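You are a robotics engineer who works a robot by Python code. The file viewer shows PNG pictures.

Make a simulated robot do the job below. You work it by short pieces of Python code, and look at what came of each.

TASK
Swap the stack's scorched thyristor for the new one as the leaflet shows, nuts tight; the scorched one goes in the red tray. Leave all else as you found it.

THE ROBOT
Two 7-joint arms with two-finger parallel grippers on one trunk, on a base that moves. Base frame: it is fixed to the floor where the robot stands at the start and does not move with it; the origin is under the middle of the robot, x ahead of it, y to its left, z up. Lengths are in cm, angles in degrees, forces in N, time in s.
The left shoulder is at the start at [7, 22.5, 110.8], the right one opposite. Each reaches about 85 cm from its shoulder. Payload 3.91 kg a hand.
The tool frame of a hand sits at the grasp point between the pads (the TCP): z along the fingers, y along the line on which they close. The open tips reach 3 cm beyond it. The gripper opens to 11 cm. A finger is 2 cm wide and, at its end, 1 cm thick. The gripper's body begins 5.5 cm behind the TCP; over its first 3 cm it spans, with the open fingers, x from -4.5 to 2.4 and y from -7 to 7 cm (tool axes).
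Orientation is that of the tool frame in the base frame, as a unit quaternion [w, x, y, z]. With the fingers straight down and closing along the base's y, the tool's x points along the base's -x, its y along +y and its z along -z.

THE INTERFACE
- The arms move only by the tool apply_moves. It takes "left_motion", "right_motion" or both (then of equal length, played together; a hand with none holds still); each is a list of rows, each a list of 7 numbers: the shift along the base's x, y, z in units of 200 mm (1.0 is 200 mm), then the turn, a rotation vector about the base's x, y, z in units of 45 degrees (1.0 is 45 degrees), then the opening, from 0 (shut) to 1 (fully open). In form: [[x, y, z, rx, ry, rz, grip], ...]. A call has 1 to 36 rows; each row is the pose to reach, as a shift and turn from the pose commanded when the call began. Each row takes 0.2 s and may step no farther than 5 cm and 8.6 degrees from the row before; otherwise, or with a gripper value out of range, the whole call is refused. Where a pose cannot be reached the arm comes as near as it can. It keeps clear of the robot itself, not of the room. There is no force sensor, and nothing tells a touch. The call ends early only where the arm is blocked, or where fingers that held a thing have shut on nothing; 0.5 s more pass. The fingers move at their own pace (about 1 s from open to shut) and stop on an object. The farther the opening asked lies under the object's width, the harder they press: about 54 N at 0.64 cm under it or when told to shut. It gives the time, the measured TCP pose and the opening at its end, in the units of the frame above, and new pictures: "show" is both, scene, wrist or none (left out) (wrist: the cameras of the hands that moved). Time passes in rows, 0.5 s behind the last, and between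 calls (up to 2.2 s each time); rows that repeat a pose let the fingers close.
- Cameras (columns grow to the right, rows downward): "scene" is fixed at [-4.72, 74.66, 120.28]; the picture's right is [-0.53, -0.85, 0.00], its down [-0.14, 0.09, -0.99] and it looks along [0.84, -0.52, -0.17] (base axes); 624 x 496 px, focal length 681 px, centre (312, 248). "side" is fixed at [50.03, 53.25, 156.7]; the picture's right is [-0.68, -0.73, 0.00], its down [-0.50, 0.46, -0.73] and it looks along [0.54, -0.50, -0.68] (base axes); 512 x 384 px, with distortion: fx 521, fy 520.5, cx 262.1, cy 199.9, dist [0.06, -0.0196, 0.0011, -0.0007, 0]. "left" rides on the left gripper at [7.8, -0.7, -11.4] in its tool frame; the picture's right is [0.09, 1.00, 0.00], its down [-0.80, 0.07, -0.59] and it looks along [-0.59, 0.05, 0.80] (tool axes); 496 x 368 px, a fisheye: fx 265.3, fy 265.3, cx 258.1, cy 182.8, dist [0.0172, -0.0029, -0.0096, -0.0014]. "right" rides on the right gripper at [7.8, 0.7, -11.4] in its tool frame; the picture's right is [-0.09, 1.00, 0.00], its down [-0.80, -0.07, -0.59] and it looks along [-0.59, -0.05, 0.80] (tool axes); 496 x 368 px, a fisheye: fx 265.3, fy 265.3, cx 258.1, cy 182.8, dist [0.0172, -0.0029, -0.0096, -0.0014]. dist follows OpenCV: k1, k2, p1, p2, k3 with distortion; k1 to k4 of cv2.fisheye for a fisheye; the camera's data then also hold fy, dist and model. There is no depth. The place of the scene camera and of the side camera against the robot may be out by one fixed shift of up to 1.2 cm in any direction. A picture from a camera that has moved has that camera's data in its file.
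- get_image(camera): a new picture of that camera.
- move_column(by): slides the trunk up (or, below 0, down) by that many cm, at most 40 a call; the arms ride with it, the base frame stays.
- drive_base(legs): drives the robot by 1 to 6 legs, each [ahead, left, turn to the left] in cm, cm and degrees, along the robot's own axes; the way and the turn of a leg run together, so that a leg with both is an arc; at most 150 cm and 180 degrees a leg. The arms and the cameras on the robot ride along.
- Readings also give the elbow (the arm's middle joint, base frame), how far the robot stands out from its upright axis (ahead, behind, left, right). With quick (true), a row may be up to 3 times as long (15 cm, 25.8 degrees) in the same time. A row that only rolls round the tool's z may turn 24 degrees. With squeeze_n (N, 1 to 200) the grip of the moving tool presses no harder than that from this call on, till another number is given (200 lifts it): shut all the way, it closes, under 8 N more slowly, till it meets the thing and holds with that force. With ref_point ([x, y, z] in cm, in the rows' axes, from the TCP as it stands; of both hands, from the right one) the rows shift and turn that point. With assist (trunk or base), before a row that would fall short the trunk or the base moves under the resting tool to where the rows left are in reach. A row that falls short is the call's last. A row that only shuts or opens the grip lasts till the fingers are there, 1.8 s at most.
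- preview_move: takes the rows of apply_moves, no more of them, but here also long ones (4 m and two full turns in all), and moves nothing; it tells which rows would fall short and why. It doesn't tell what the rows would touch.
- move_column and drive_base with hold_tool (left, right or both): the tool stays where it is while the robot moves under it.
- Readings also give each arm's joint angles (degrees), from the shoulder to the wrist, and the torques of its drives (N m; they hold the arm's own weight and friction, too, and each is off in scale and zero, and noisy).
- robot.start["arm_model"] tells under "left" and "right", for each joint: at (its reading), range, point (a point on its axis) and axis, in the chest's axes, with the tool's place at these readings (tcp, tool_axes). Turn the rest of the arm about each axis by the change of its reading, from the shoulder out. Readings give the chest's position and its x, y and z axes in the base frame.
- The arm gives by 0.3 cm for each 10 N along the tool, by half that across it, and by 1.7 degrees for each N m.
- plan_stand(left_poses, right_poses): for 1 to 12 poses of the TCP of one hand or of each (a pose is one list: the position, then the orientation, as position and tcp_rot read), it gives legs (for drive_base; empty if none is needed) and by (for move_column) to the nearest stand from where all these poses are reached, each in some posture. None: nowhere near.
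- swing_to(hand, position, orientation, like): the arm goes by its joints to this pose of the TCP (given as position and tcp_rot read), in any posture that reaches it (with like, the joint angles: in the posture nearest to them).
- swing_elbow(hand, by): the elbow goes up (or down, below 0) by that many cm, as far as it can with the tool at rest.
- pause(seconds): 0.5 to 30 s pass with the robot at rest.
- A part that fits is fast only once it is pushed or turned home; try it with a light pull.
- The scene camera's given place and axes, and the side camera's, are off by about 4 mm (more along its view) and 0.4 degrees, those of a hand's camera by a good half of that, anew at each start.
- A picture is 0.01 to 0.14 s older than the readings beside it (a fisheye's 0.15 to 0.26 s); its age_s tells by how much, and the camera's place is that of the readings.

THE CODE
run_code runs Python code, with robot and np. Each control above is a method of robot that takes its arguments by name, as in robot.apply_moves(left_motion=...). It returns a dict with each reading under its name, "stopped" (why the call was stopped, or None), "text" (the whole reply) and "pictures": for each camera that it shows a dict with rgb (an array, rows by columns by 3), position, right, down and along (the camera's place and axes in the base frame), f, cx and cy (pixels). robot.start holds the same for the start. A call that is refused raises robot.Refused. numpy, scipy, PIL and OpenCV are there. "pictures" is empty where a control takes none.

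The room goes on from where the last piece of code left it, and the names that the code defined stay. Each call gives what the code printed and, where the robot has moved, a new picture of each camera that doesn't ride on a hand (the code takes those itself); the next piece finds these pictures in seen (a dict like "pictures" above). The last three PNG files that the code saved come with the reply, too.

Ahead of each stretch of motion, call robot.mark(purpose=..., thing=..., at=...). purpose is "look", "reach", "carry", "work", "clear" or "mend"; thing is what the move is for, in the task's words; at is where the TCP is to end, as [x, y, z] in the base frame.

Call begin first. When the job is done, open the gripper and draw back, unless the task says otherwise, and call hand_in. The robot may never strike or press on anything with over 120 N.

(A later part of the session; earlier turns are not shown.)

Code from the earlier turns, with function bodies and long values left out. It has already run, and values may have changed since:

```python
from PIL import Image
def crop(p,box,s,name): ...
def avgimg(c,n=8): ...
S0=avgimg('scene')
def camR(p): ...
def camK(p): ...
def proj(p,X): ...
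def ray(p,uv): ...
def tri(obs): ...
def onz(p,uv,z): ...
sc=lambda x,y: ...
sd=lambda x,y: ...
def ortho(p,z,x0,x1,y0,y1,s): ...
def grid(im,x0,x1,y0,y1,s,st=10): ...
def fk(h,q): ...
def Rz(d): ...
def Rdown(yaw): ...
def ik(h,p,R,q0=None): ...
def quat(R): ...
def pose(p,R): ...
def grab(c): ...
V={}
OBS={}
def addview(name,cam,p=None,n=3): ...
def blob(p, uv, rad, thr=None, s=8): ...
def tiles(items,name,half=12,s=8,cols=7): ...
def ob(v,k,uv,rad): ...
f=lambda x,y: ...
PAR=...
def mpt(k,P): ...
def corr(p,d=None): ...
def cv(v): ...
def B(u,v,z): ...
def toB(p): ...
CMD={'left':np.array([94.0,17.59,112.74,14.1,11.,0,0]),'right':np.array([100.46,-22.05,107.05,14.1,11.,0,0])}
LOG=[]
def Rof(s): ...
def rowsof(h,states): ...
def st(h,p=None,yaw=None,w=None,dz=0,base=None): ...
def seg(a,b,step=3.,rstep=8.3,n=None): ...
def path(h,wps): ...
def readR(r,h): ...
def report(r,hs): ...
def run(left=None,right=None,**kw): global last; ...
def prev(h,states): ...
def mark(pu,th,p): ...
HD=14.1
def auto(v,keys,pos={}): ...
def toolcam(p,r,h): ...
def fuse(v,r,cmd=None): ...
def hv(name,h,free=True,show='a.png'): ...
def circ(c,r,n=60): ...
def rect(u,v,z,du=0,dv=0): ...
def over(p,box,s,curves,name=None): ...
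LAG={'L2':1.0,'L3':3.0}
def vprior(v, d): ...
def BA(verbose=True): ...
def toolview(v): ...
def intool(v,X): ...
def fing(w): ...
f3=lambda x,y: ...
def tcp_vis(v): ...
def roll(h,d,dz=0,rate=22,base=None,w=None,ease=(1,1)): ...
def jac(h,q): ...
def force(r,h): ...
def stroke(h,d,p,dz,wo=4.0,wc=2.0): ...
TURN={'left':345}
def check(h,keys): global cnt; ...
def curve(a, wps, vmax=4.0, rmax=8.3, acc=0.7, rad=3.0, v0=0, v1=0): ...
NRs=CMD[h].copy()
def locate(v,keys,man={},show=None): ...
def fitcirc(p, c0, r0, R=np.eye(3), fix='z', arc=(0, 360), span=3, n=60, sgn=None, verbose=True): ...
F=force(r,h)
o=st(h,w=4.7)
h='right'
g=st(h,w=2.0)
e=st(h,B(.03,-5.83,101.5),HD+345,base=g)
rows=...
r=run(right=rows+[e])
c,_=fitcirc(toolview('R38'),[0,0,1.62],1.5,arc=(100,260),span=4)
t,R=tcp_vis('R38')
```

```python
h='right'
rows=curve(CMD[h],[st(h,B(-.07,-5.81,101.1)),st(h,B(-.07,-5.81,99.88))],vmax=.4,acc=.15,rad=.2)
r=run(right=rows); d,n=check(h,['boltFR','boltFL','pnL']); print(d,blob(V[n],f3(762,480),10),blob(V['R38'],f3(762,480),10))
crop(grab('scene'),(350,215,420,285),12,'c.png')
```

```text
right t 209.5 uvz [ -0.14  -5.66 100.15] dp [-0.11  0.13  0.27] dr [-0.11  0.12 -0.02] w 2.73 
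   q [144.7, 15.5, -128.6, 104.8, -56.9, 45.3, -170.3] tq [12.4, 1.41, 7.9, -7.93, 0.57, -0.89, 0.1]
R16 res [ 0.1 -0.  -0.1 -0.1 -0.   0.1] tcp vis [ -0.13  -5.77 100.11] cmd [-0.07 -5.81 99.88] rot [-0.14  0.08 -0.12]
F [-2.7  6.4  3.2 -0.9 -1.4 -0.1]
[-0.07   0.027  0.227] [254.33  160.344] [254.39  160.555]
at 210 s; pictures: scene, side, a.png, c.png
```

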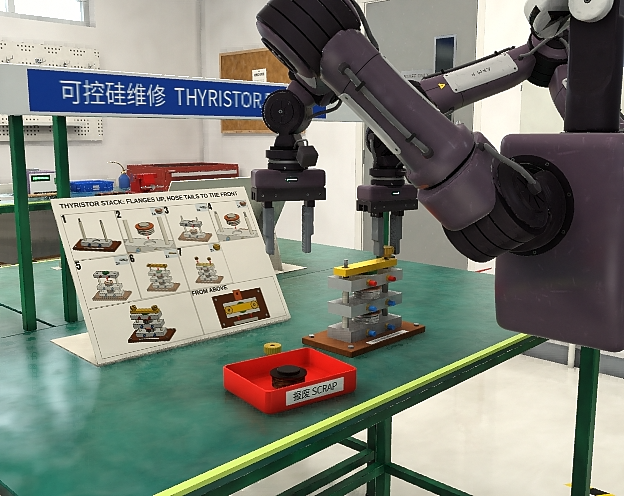

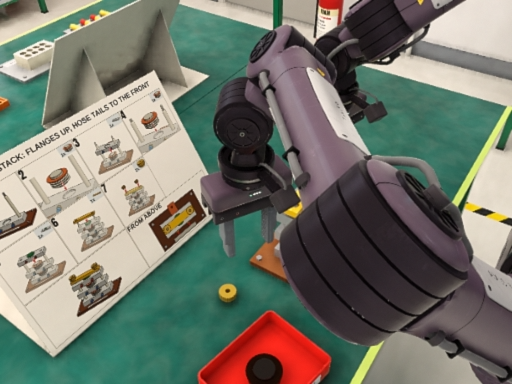

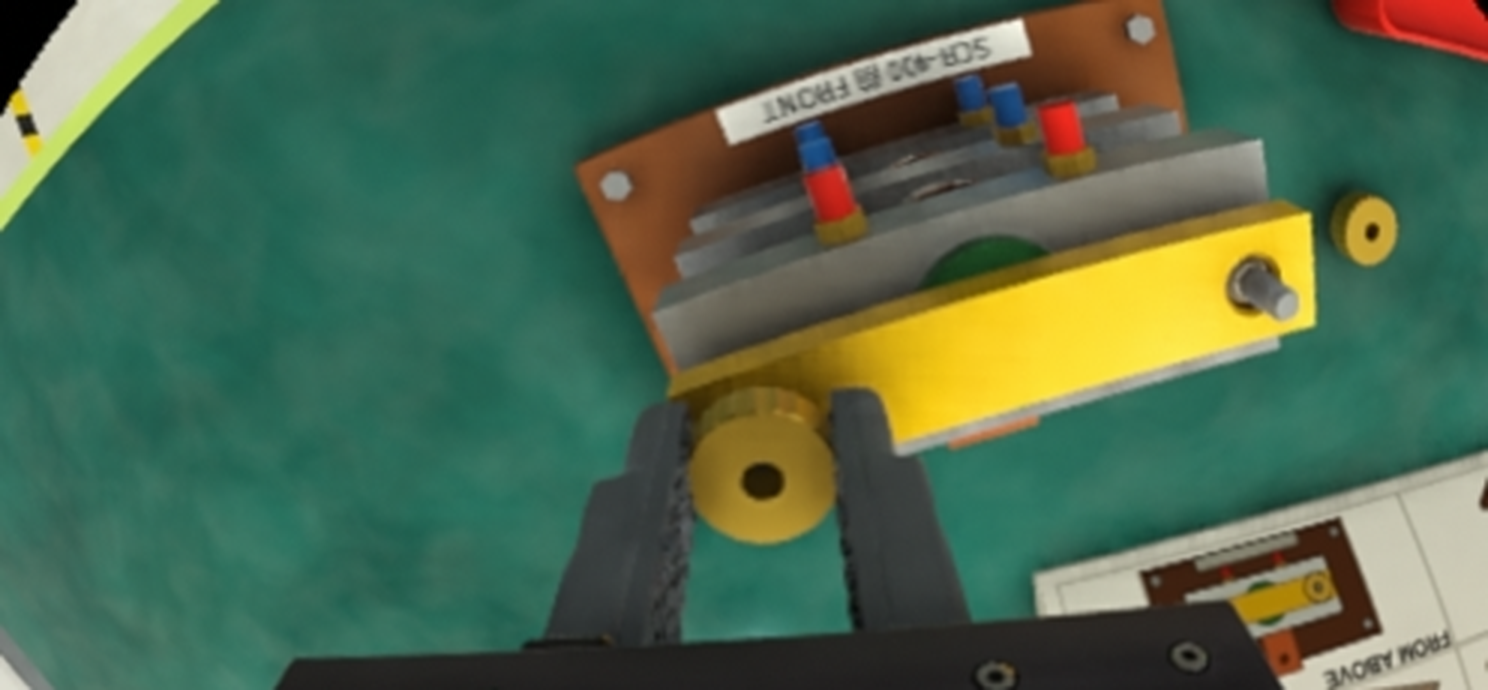

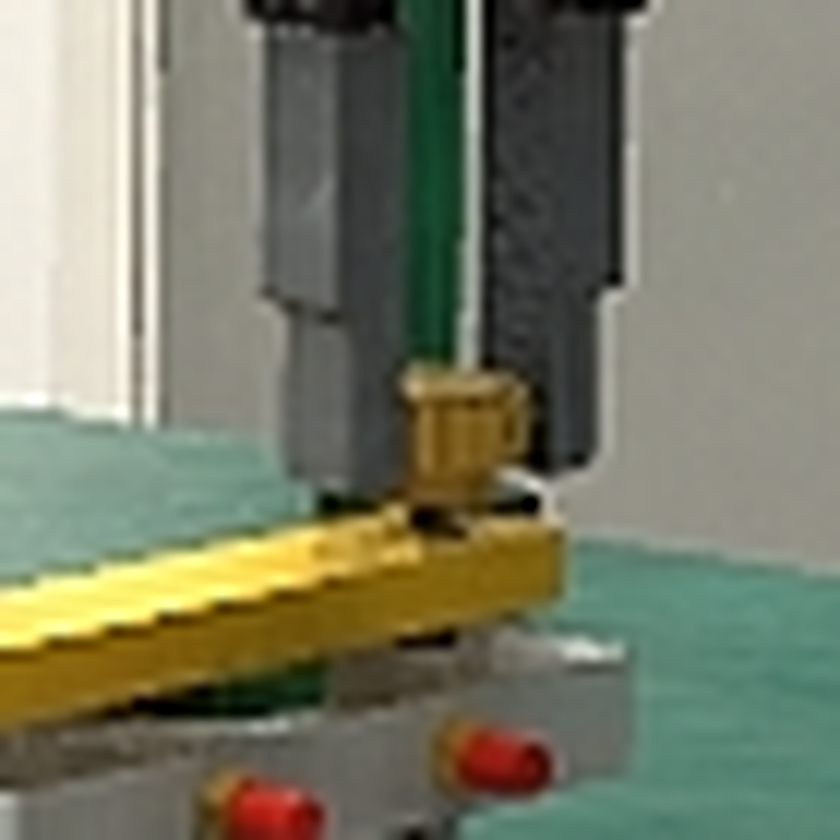

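```python
cnt=100; h='right'; mark('work','right nut',B(0,-5.81,99.55))
rows=roll(h,-340,-.13,rate=20)
for s in rows: s[:2]=(B(.04,-5.84,0)-Rof(s)@[-.12,0,0])[:2]
try: r=run(right=rows)
except robot.Refused as e:
    print(e); r=run(right=roll(h,-340,-.13,rate=20))
TURN[h]=340
d,n=check(h,['boltFR','boltFL']); print(d,blob(V[n],f3(762,480),10))
crop(grab('scene'),(350,215,420,285),12,'c.png')
```

```text
right t 213.9 uvz [-0.09 -5.89 99.99] dp [ 0.   -0.04  0.24] dr [-0.34 -0.06  0.24] w 2.73 
   q [133.6, 20.7, -114.9, 102.1, -74.3, 37.7, 162.4] tq [13.25, 1.12, 9.07, -6.34, 0.08, -0.57, 0.13]
R101 res [-0. -0.  0.  0.] tcp vis [-0.13 -5.82 99.98] cmd [-0.08 -5.85 99.75] rot [-0.24  0.07  1.79]
F [-2.9  4.2  6.3 -0.9 -1.1 -0.1]
[-0.058  0.013  0.226] [254.322 160.341]
at 214 s; pictures: scene, side, a.png, c.png
```

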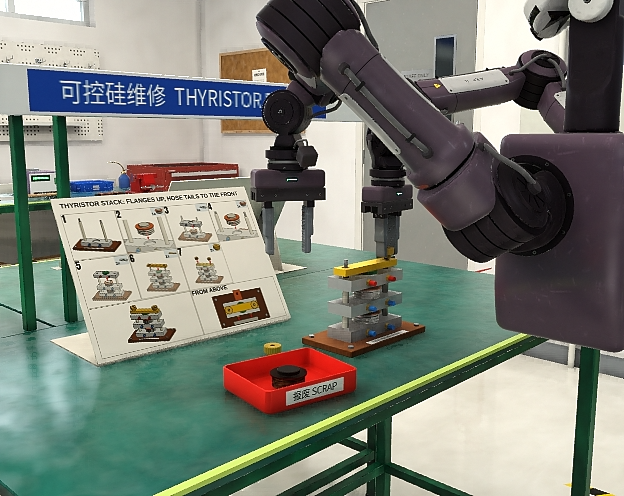

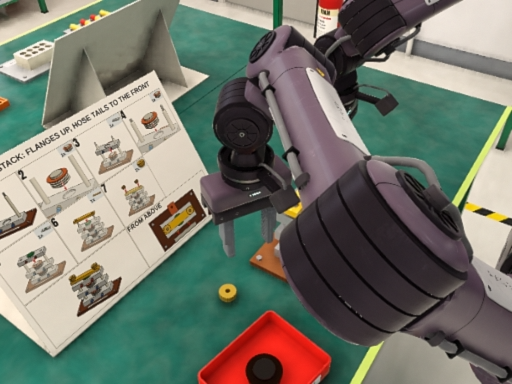

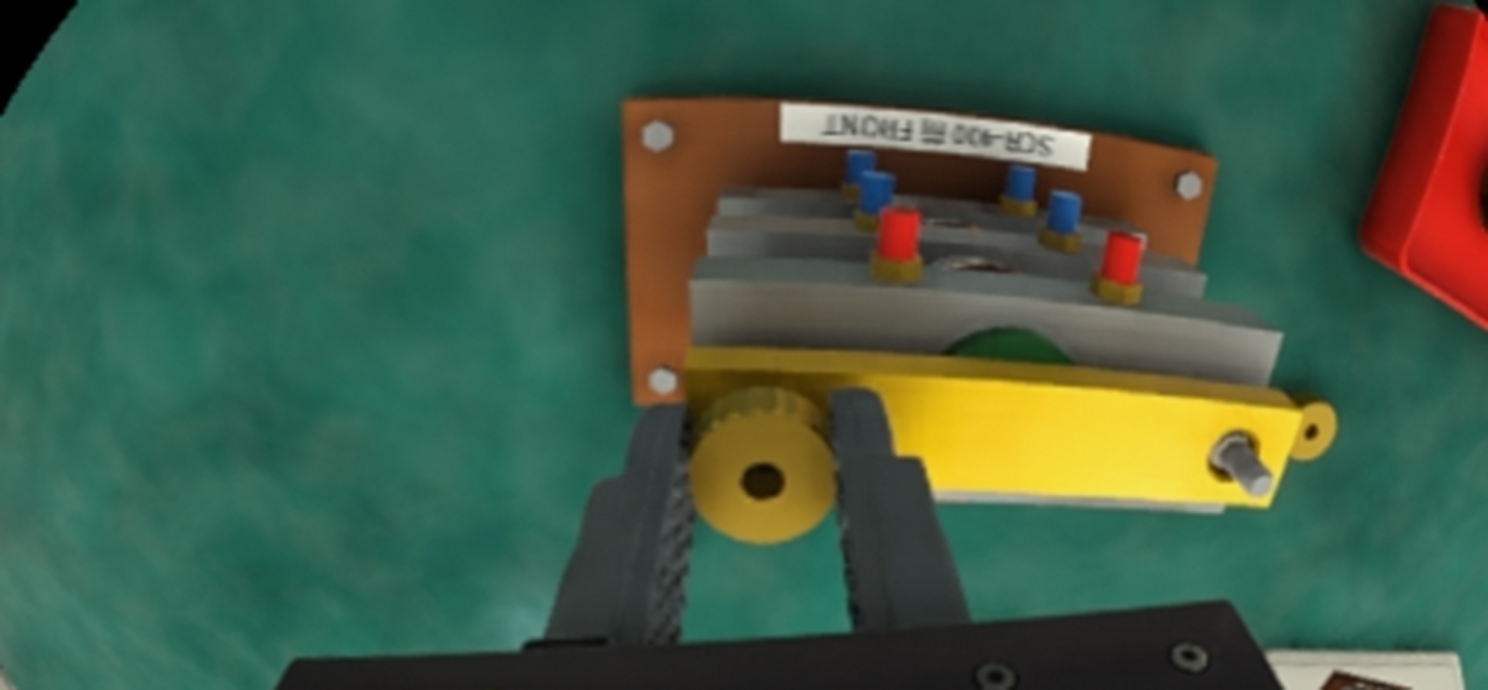

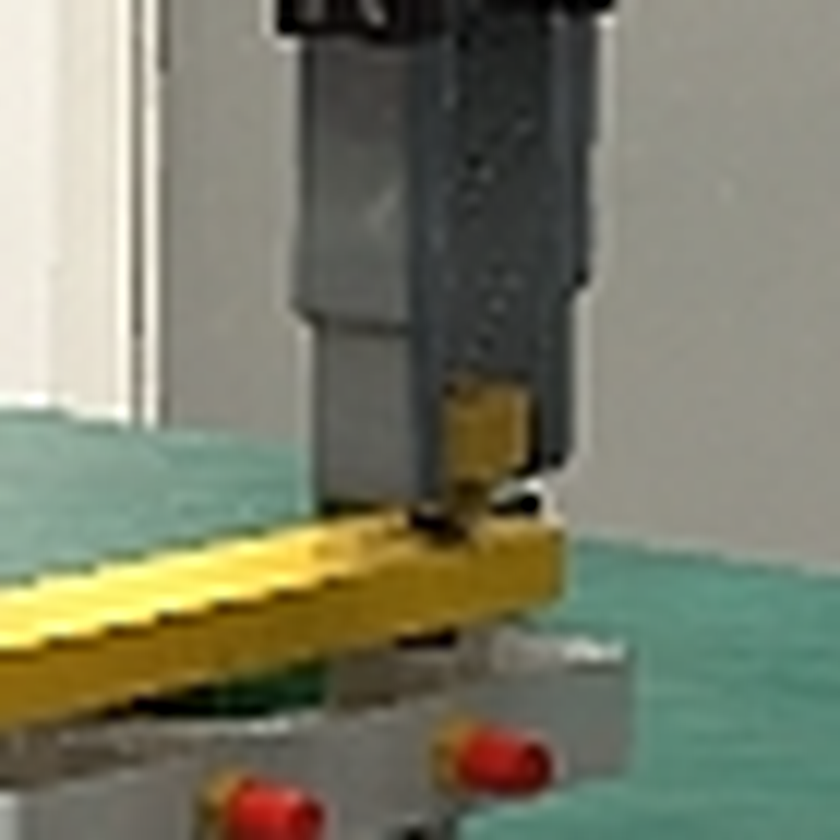

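```python
h='right'
def nutz(n,h):
    uv=blob(V[n],f3(762 if h=='right' else 779,476),10); p=cv(n); o,d=ray(p,uv); c=mpt('nut'+h[0].upper(),PAR); t=((c-o)[:2]@d[:2])/(d[:2]@d[:2]); return round(float((o+t*d)[2]-PAR['zn']),3)
print([ (n,nutz(n,h)) for n in['R4','R5','R11','R14','R15','R16','R101']])
for i in range(3):
    z=100.05-.125*TURN[h]/360
    r=run(right=stroke(h,-340,B(.04,-5.85,z),-.14)); TURN[h]+=340
    d,n=check(h,['boltFR','boltFL']); print(TURN,d,'above home',nutz(n,h))
    if abs(r[h+'_joint torques'][6])>.35: break
crop(grab('scene'),(320,235,410,315),10,'c.png')
```

```text
[('R4', -0.022), ('R5', -0.009), ('R11', 0.03), ('R14', 0.423), ('R15', 1.046), ('R16', 0.471), ('R101', 0.348)]
right t 222.3 uvz [ 0.07 -5.82 99.74] dp [ 0.03  0.03 -0.05] dr [-0.21 -0.15 -0.23] w 2.8 
   q [133.0, 20.8, -114.5, 102.0, -74.3, 37.0, 162.9] tq [14.44, 0.92, 11.12, -6.57, 0.18, -0.16, 0.13]
R102 res [-0. -0.  0. -0.] tcp vis [ 0.08 -5.81 99.76] cmd [ 0.04 -5.85 99.79] rot [-0.04 -0.16  1.25]
F [-4.7  6.2 11.2 -1.3 -1.  -0.2]
{'left': 1725, 'right': 680} [ 0.033  0.048 -0.03 ] above home 0.206
right t 231.0 uvz [ 0.05 -5.86 99.68] dp [ 0.01 -0.01  0.01] dr [-0.02  0.11 -0.34] w 2.79 
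   q [133.5, 20.5, -115.3, 101.9, -73.7, 37.6, 162.9] tq [14.66, 1.2, 11.36, -8.17, 0.39, -0.57, 0.08]
R103 res [-0. -0.  0.  0.] tcp vis [ 0.04 -5.82 99.66] cmd [ 0.04 -5.85 99.67] rot [-0.06  0.08  2.84]
F [ 0.6  7.8 12.5 -1.6 -0.4 -0.1]
{'left': 1725, 'right': 1020} [-0.006  0.033 -0.016] above home 0.071
right t 239.4 uvz [ 0.04 -5.8  99.51] dp [-0.01  0.04 -0.05] dr [ 0.02 -0.11 -0.23] w 2.74 
   q [133.3, 20.7, -115.2, 102.2, -73.6, 37.1, 163.2] tq [13.14, 0.65, 10.34, -5.79, 0.26, 0.17, 0.13]
R104 res [-0.  0.  0. -0.] tcp vis [ 0.05 -5.83 99.59] cmd [ 0.04 -5.85 99.56] rot [ 0.02 -0.22  0.64]
F [-5.6  6.1  8.  -1.  -0.9 -0.2]
{'left': 1725, 'right': 1360} [0.004 0.026 0.039] above home -0.083
at 239 s; pictures: scene, side, a.png, c.png
```

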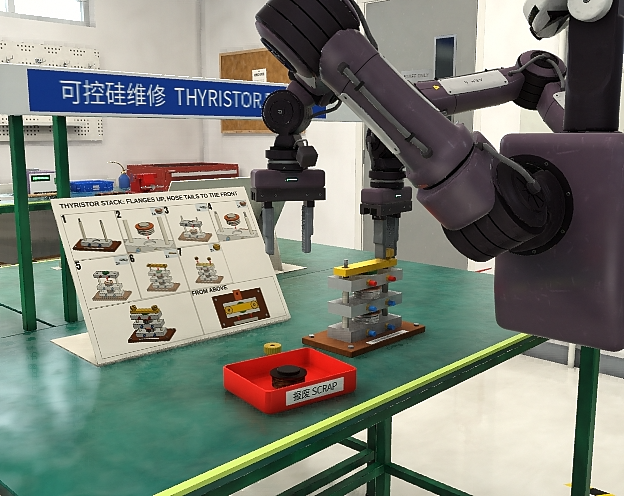

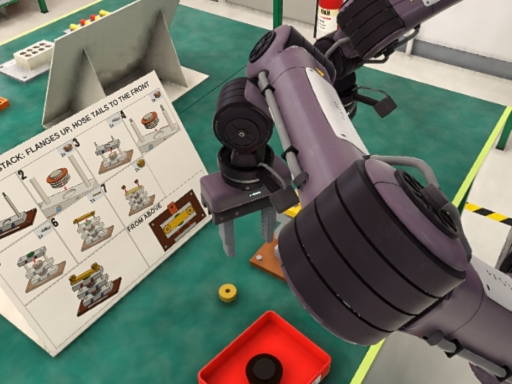

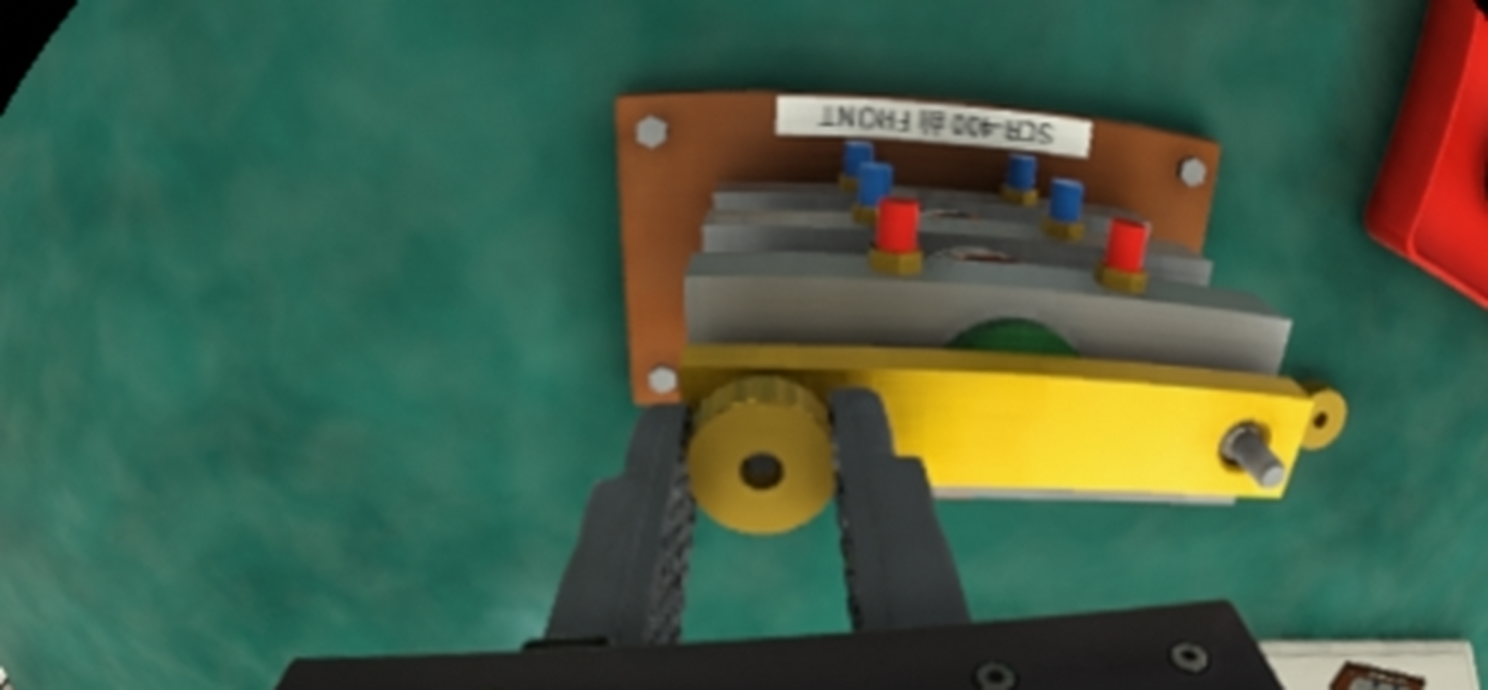

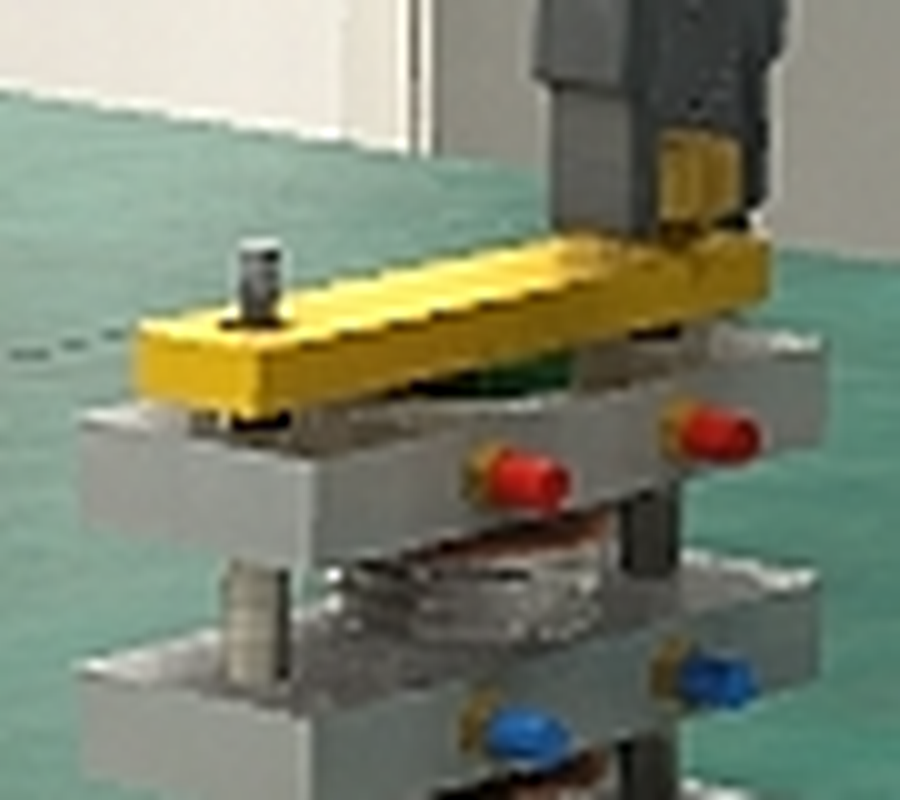

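```python
def regrip(h,back,p,wo=4.0,wc=2.0):
    o=st(h,w=wo); b=roll(h,back,base=o,rate=23.9,ease=(0,1))
    for i,s in enumerate(b): s[:3]=o[:3]+(p-o[:3])*(i+1)/len(b)
    return [o]+b+[st(h,w=wc,base=b[-1])]
h='right'
rows=regrip(h,220,B(.04,-5.84,99.56)); rows+=roll(h,-65,-.02,base=rows[-1],rate=15); TURN[h]+=65
r=run(right=rows); ims=[grab(h)]
while abs(r[h+'_joint torques'][6])<.45 and CMD[h][3]-25>HD+3:
    r=run(right=roll(h,-25,-.01,rate=12)); TURN[h]+=25; ims.append(grab(h))
print(TURN)
Image.fromarray(np.hstack([over(p,(220,115,290,185),4,[]) for p in ims])).save('b.png')
hv('R105',h,False)
crop(grab('scene'),(320,235,410,315),10,'c.png')
```

```text
right t 244.9 uvz [ 0.16 -5.86 99.38] dp [ 0.12  0.01 -0.16] dr [-0.11  0.01  0.4 ] w 2.8 
   q [136.7, 19.2, -119.7, 102.9, -68.5, 39.6, 9.4] tq [14.18, 1.07, 10.7, -7.68, 0.18, 0.12, 0.33]
right t 246.2 uvz [ 0.08 -5.84 99.57] dp [0.04 0.01 0.04] dr [0.03 0.11 0.41] w 2.75 
   q [134.5, 20.1, -117.0, 102.2, -71.7, 38.4, 32.9] tq [14.14, 1.18, 10.87, -8.15, 0.29, -0.43, 0.55]
{'left': 1725, 'right': 1450}
at 246 s; pictures: scene, side, b.png, a.png, c.png
```

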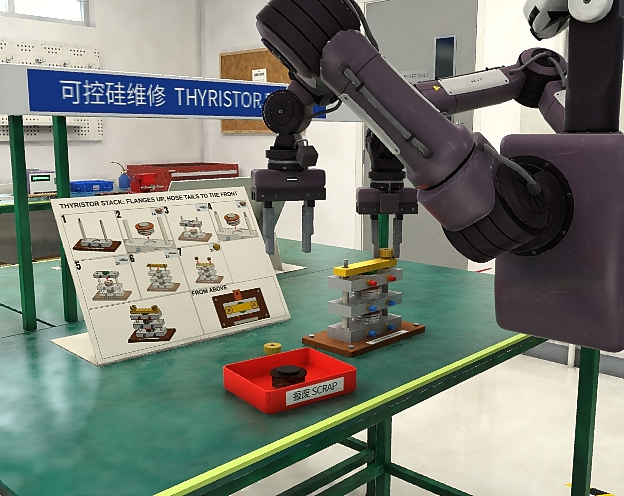

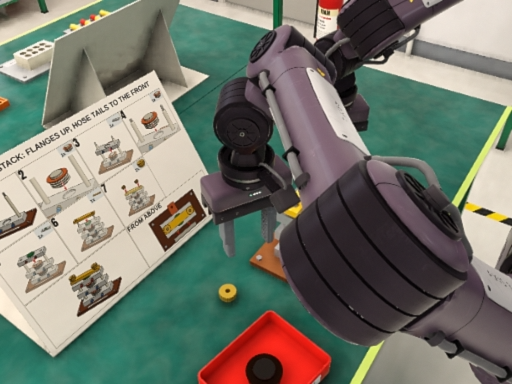

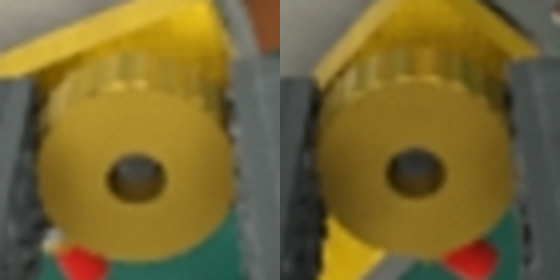

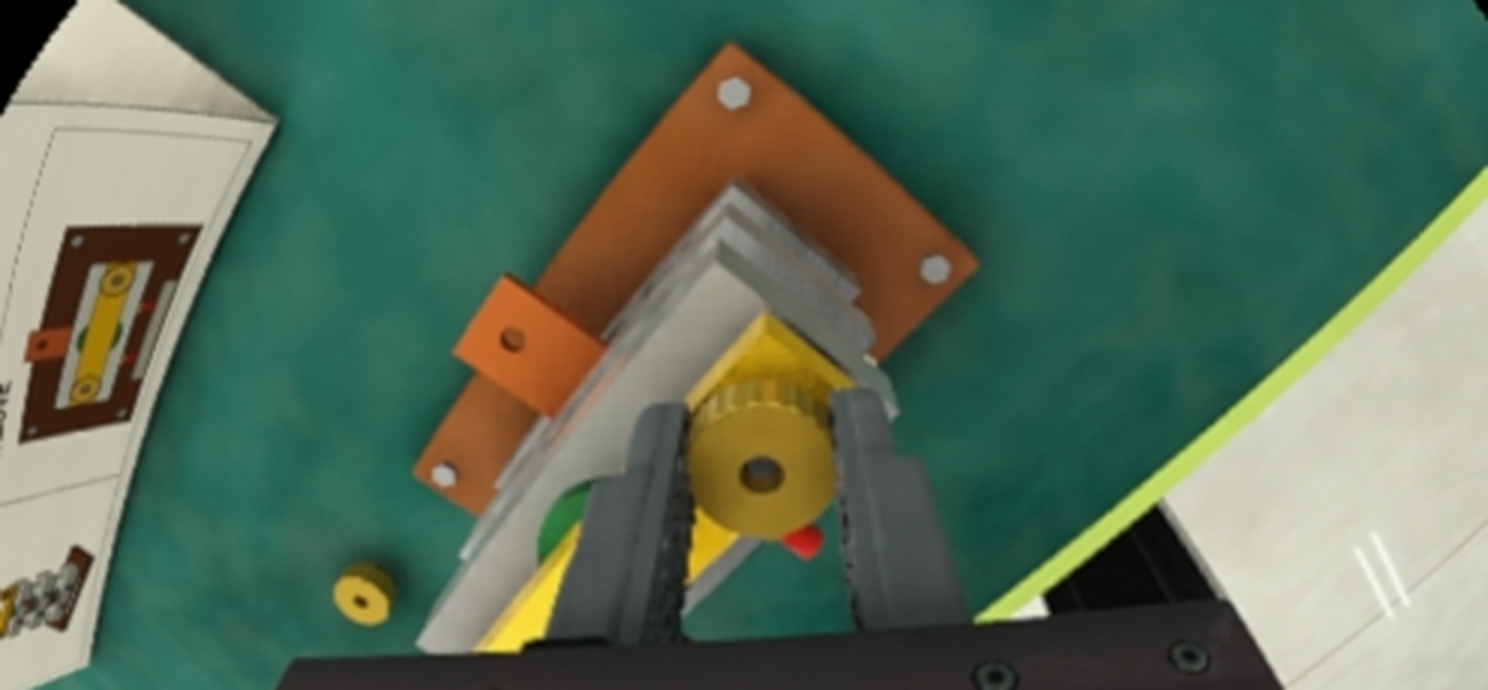

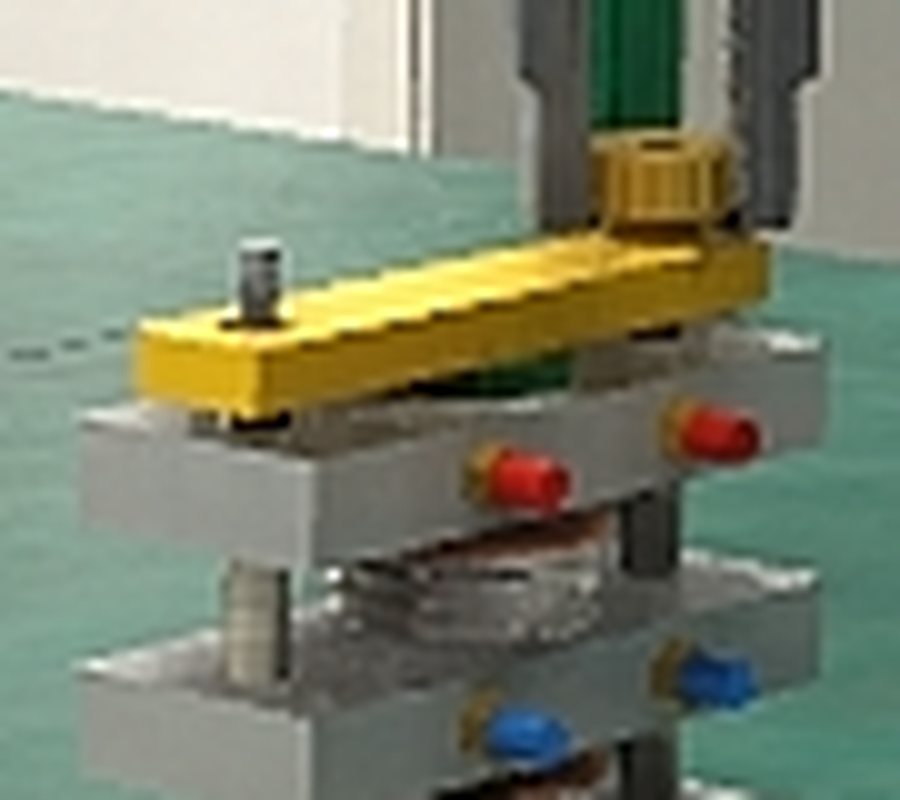

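```python
h='right'
r=run(right=roll(h,-25,0,rate=10)); TURN[h]+=25; ims.append(grab(h))
Image.fromarray(np.hstack([over(p,(222,118,286,182),8,[]) for p in ims])).save('b.png')
Sx=grab('scene')
Image.fromarray(np.hstack([over(p,(368,240,404,270),14,[]) for p in(S0,seen['scene'],Sx)])).save('c.png')
```

```text
right t 247.5 uvz [ 0.07 -5.83 99.57] dp [0.03 0.01 0.04] dr [-0.1   0.31 -0.05] w 2.79 
   q [134.1, 20.2, -116.5, 102.1, -72.3, 38.0, 58.1] tq [13.64, 1.01, 10.22, -7.06, 0.37, -0.75, 0.24]
at 248 s; pictures: scene, side, b.png, c.png
```

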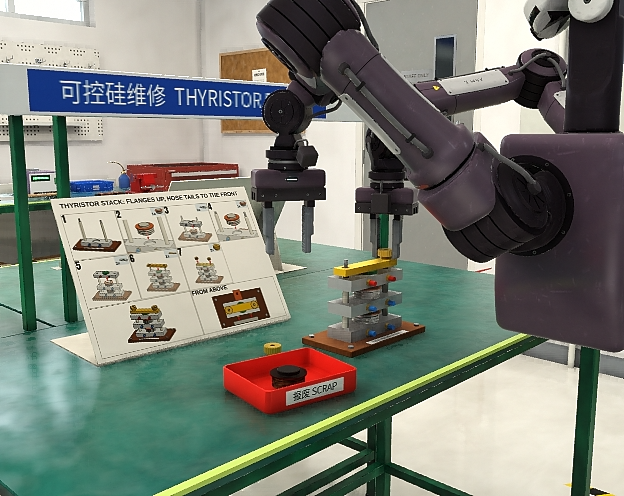

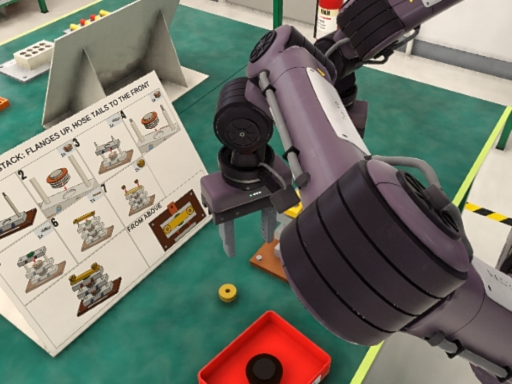

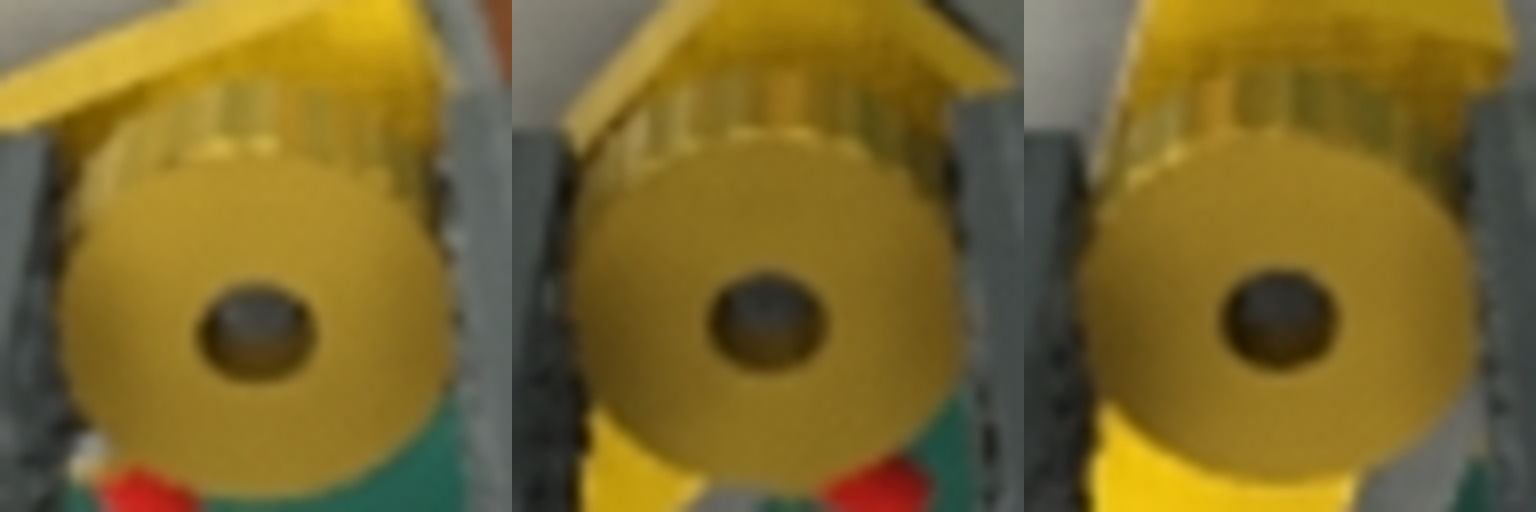

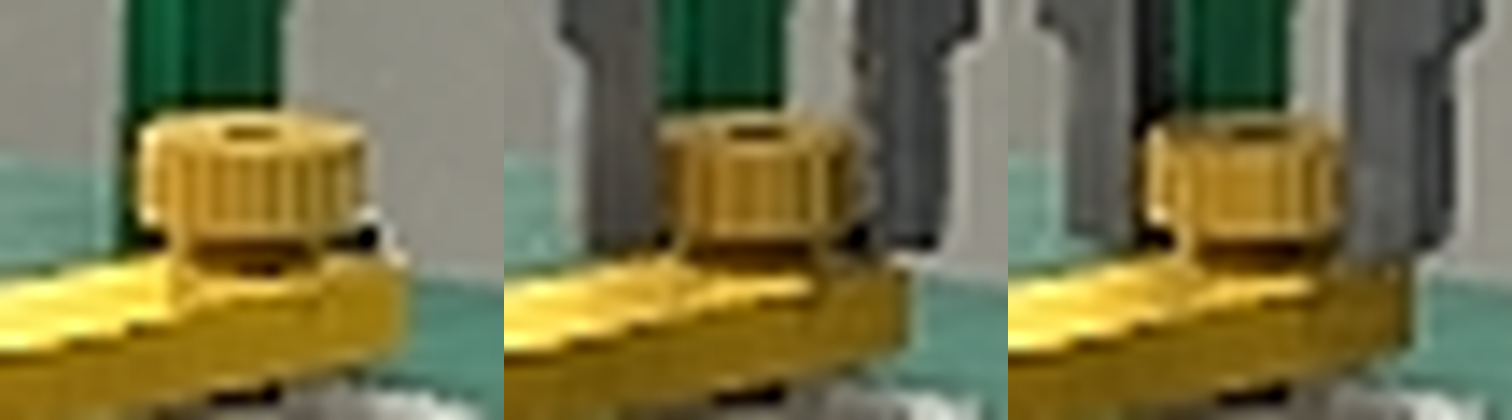

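```python
from scipy.ndimage import map_coordinates,gaussian_filter1d
def unwrap(p,h):
    V['tmp']=dict(p,cam=h); tv=toolview('tmp'); uv=blob(tv,f3(762 if h=='right' else 779,474),10); c=onz(tv,uv,1.62)
    t=np.radians(np.arange(-180,180,.5)); im=p['rgb'].astype(float)
    def samp(r,z):
        X=c+np.stack([r*np.cos(t),r*np.sin(t),0*t+z],1); q=proj(tv,X)-.5
        return np.stack([map_coordinates(im[...,k],[q[:,1],q[:,0]],order=3) for k in range(3)],-1)
    side=np.array([samp(1.47,z) for z in np.linspace(1.3,0,30)]); top=np.array([samp(r,0) for r in np.linspace(1.75,1.25,40)])
    return t,side,top
def spectrum(t,s,arc,Ns):
    s=s-gaussian_filter1d(s,16,mode='wrap'); d=(np.degrees(t)-np.mean(arc)+180)%360-180; hw=(arc[1]-arc[0])/2; w=np.where(np.abs(d)<hw,np.cos(np.pi/2*d/hw),0)
    return np.array([(s*w*np.exp(-1j*N*t)).sum()/w.sum() for N in Ns])
out=[]; Ns=np.arange(14,40,2)
for p in [V['R4'],V['R37'],V['R38'],V['R101'],V['R104']]+ims:
    t,side,top=unwrap(p,'right'); out.append(np.vstack([side,top,np.zeros((4,720,3))]))
    print(np.abs(spectrum(t,side[5:24].mean((0,2)),(-55,55),Ns)).round(1),np.abs(spectrum(t,(top[14:28,:,0]-top[14:28,:,1]).mean(0),(115,245),Ns)).round(1))
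print(Ns)
Image.fromarray(np.clip(np.vstack(out),0,255).astype(np.uint8)).resize((1440,1184),Image.BICUBIC).save('a.png')
```

```text
[1.2 0.7 0.5 0.9 0.9 0.3 0.5 0.6 0.4 0.3 0.3 0.3 0.2] [0.2 0.1 0.2 0.3 0.1 0.2 0.2 0.1 0.1 0.1 0.  0.  0. ]
[0.1 0.3 0.7 1.1 1.1 1.2 0.8 0.2 0.3 0.2 0.1 0.1 0. ] [0.1 0.1 0.1 0.3 0.4 0.2 0.  0.1 0.1 0.1 0.2 0.2 0.1]
[1.1 1.2 1.7 2.3 2.2 1.6 1.2 0.8 0.2 0.3 0.5 0.4 0.2] [0.3 0.1 0.2 0.3 0.2 0.2 0.2 0.2 0.1 0.1 0.2 0.1 0. ]
[0.9 1.  1.2 1.8 1.6 0.8 0.8 1.  0.6 0.5 0.5 0.3 0.2] [0.2 0.7 0.6 0.1 0.2 0.3 0.2 0.2 0.2 0.1 0.1 0.1 0.1]
[0.8 1.6 1.8 1.5 1.  0.4 0.8 1.  0.6 0.1 0.1 0.1 0. ] [0.5 0.1 0.2 0.4 0.5 0.3 0.3 0.2 0.1 0.1 0.2 0.2 0. ]
[1.4 1.2 1.4 2.1 2.3 1.6 0.9 0.8 0.7 0.6 0.3 0.1 0.1] [1.8 1.2 1.5 1.7 1.4 1.  0.5 0.7 0.4 0.1 0.1 0.2 0.2]
[1.8 1.5 0.5 1.8 3.5 3.2 1.5 0.9 0.6 0.2 0.6 0.5 0.2] [1.2 1.3 1.6 1.2 0.8 0.9 0.5 0.3 0.3 0.3 0.2 0.1 0.1]
[0.8 0.8 1.9 2.8 3.2 2.8 2.2 1.2 0.1 0.6 0.4 0.2 0.2] [0.6 0.5 0.1 0.2 0.3 0.2 0.1 0.1 0.1 0.1 0.  0.  0.1]
[14 16 18 20 22 24 26 28 30 32 34 36 38]
at 248 s; pictures: a.png
```

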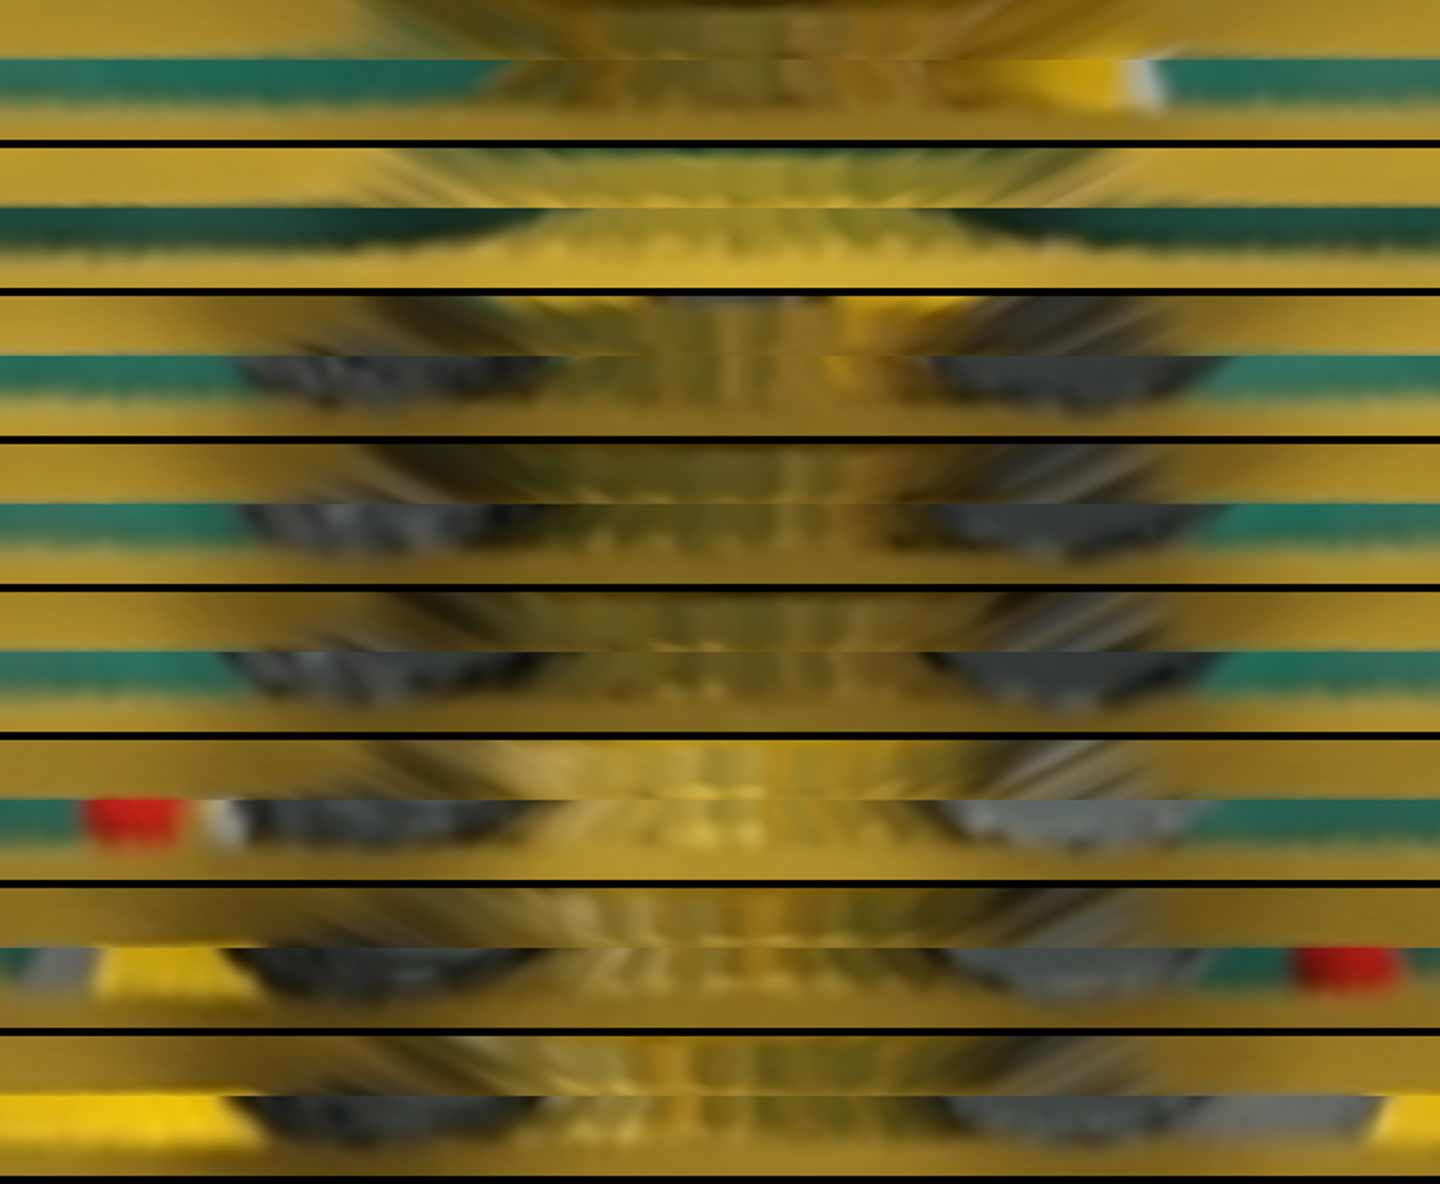

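```python
SC=[S0,Sx,seen['scene']]
prevS=np.array(Image.open('c.png'))
for i in range(3): print((prevS[165:215,504*i+161:504*i+343:14,:2].astype(float).mean((0,2))).round(0))
def sidephase(p,k='nutR',N=24):
    c=mpt(k,PAR); a0=np.arctan2(*(p['position']-c)[[1,0]]); t=np.radians(np.arange(-180,180,.5)); im=p['rgb'].astype(float).mean(2)
    s=np.mean([map_coordinates(im,(proj(p,c+np.stack([1.47*np.cos(t),1.47*np.sin(t),0*t-z],1))-.5)[:,::-1].T,order=3) for z in np.linspace(.3,1.05,8)],0)
    z=spectrum(t,s,(np.degrees(a0)-40,np.degrees(a0)+40),[N])[0]; return round(abs(z),1),round(np.degrees(np.angle(z))/N,1)
for p in SC: print(sidephase(corr(dict(p,cam='scene'))))
for i,p in enumerate(ims):
    n='T%d'%i; addview(n,'right',p); V[n]['cmd']=LOG[-3+i][0]['right']; LAG[n]=3; locate(n,['boltFR','boltBR']); print(sidephase(cv(n)),nutz(n,'right')); OBS[n]={}
print(sidephase(cv('R4')))
```

```text
[159. 182. 147. 167. 138. 156. 139. 148. 118. 153. 111. 137. 109.]
[ 69.  87. 123. 103. 136. 124. 117. 133. 120. 119.  93. 128.  64.]
[142. 168. 140. 154. 144. 148. 150. 148. 125. 144.  98. 132.  86.]
(np.float64(5.2), np.float64(4.2))
(np.float64(3.2), np.float64(4.6))
(np.float64(3.2), np.float64(4.6))
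T0 res [-0.  -0.1  0.   0. ] tcp vis [ 0.03 -5.81 99.59] cmd [ 0.04 -5.84 99.54] rot [-0.18 -0.05  1.74]
(np.float64(1.8), np.float64(-3.6)) 0.093
T1 res [ 0.  0. -0. -0.] tcp vis [-0.   -5.85 99.55] cmd [ 0.04 -5.84 99.53] rot [0.12 0.38 0.81]
(np.float64(3.2), np.float64(-2.0)) -0.091
T2 res [ 0.   0.  -0.1 -0. ] tcp vis [-0.01 -5.73 99.51] cmd [ 0.04 -5.84 99.53] rot [-0.05  0.11  0.82]
(np.float64(3.1), np.float64(-1.0)) -0.017
(np.float64(0.7), np.float64(4.2))
at 248 s; pictures: none, as the robot has not moved
```

```python
h='right'
r=run(right=seg(CMD[h],st(h,yaw=CMD[h][3]-12),n=2)); TURN[h]+=12
hv('T3',h,False); LAG['T3']=3; locate('T3',['boltFR','boltBR']); print(sidephase(cv('T3')),nutz('T3',h))
print(sidephase(corr(dict(grab('scene'),cam='scene'))))
out=[]
for v in['T1','T2','T3']:
    t,side,top=unwrap(V[v],'right'); out.append(np.vstack([side,top,np.zeros((4,720,3))])[:,200:520])
Image.fromarray(np.clip(np.vstack(out),0,255).astype(np.uint8)).resize((1280,666),Image.BICUBIC).save('b.png')
```

```text
right t 248.3 uvz [-0.02 -5.81 99.57] dp [-0.07  0.01  0.04] dr [-0.35  0.1   1.16] w 2.78 
   q [135.7, 19.2, -118.6, 102.5, -69.9, 39.2, 70.0] tq [14.19, 0.86, 9.25, -8.34, 0.2, -0.48, 1.0]
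T3 res [-0.1  0.   0.1  0.1] tcp vis [-0.06 -5.68 99.57] cmd [ 0.04 -5.84 99.53] rot [-0.19  0.12  3.08]
(np.float64(1.2), np.float64(0.8)) 0.078
(np.float64(6.3), np.float64(4.5))
at 248 s; pictures: scene, side, a.png, b.png
```

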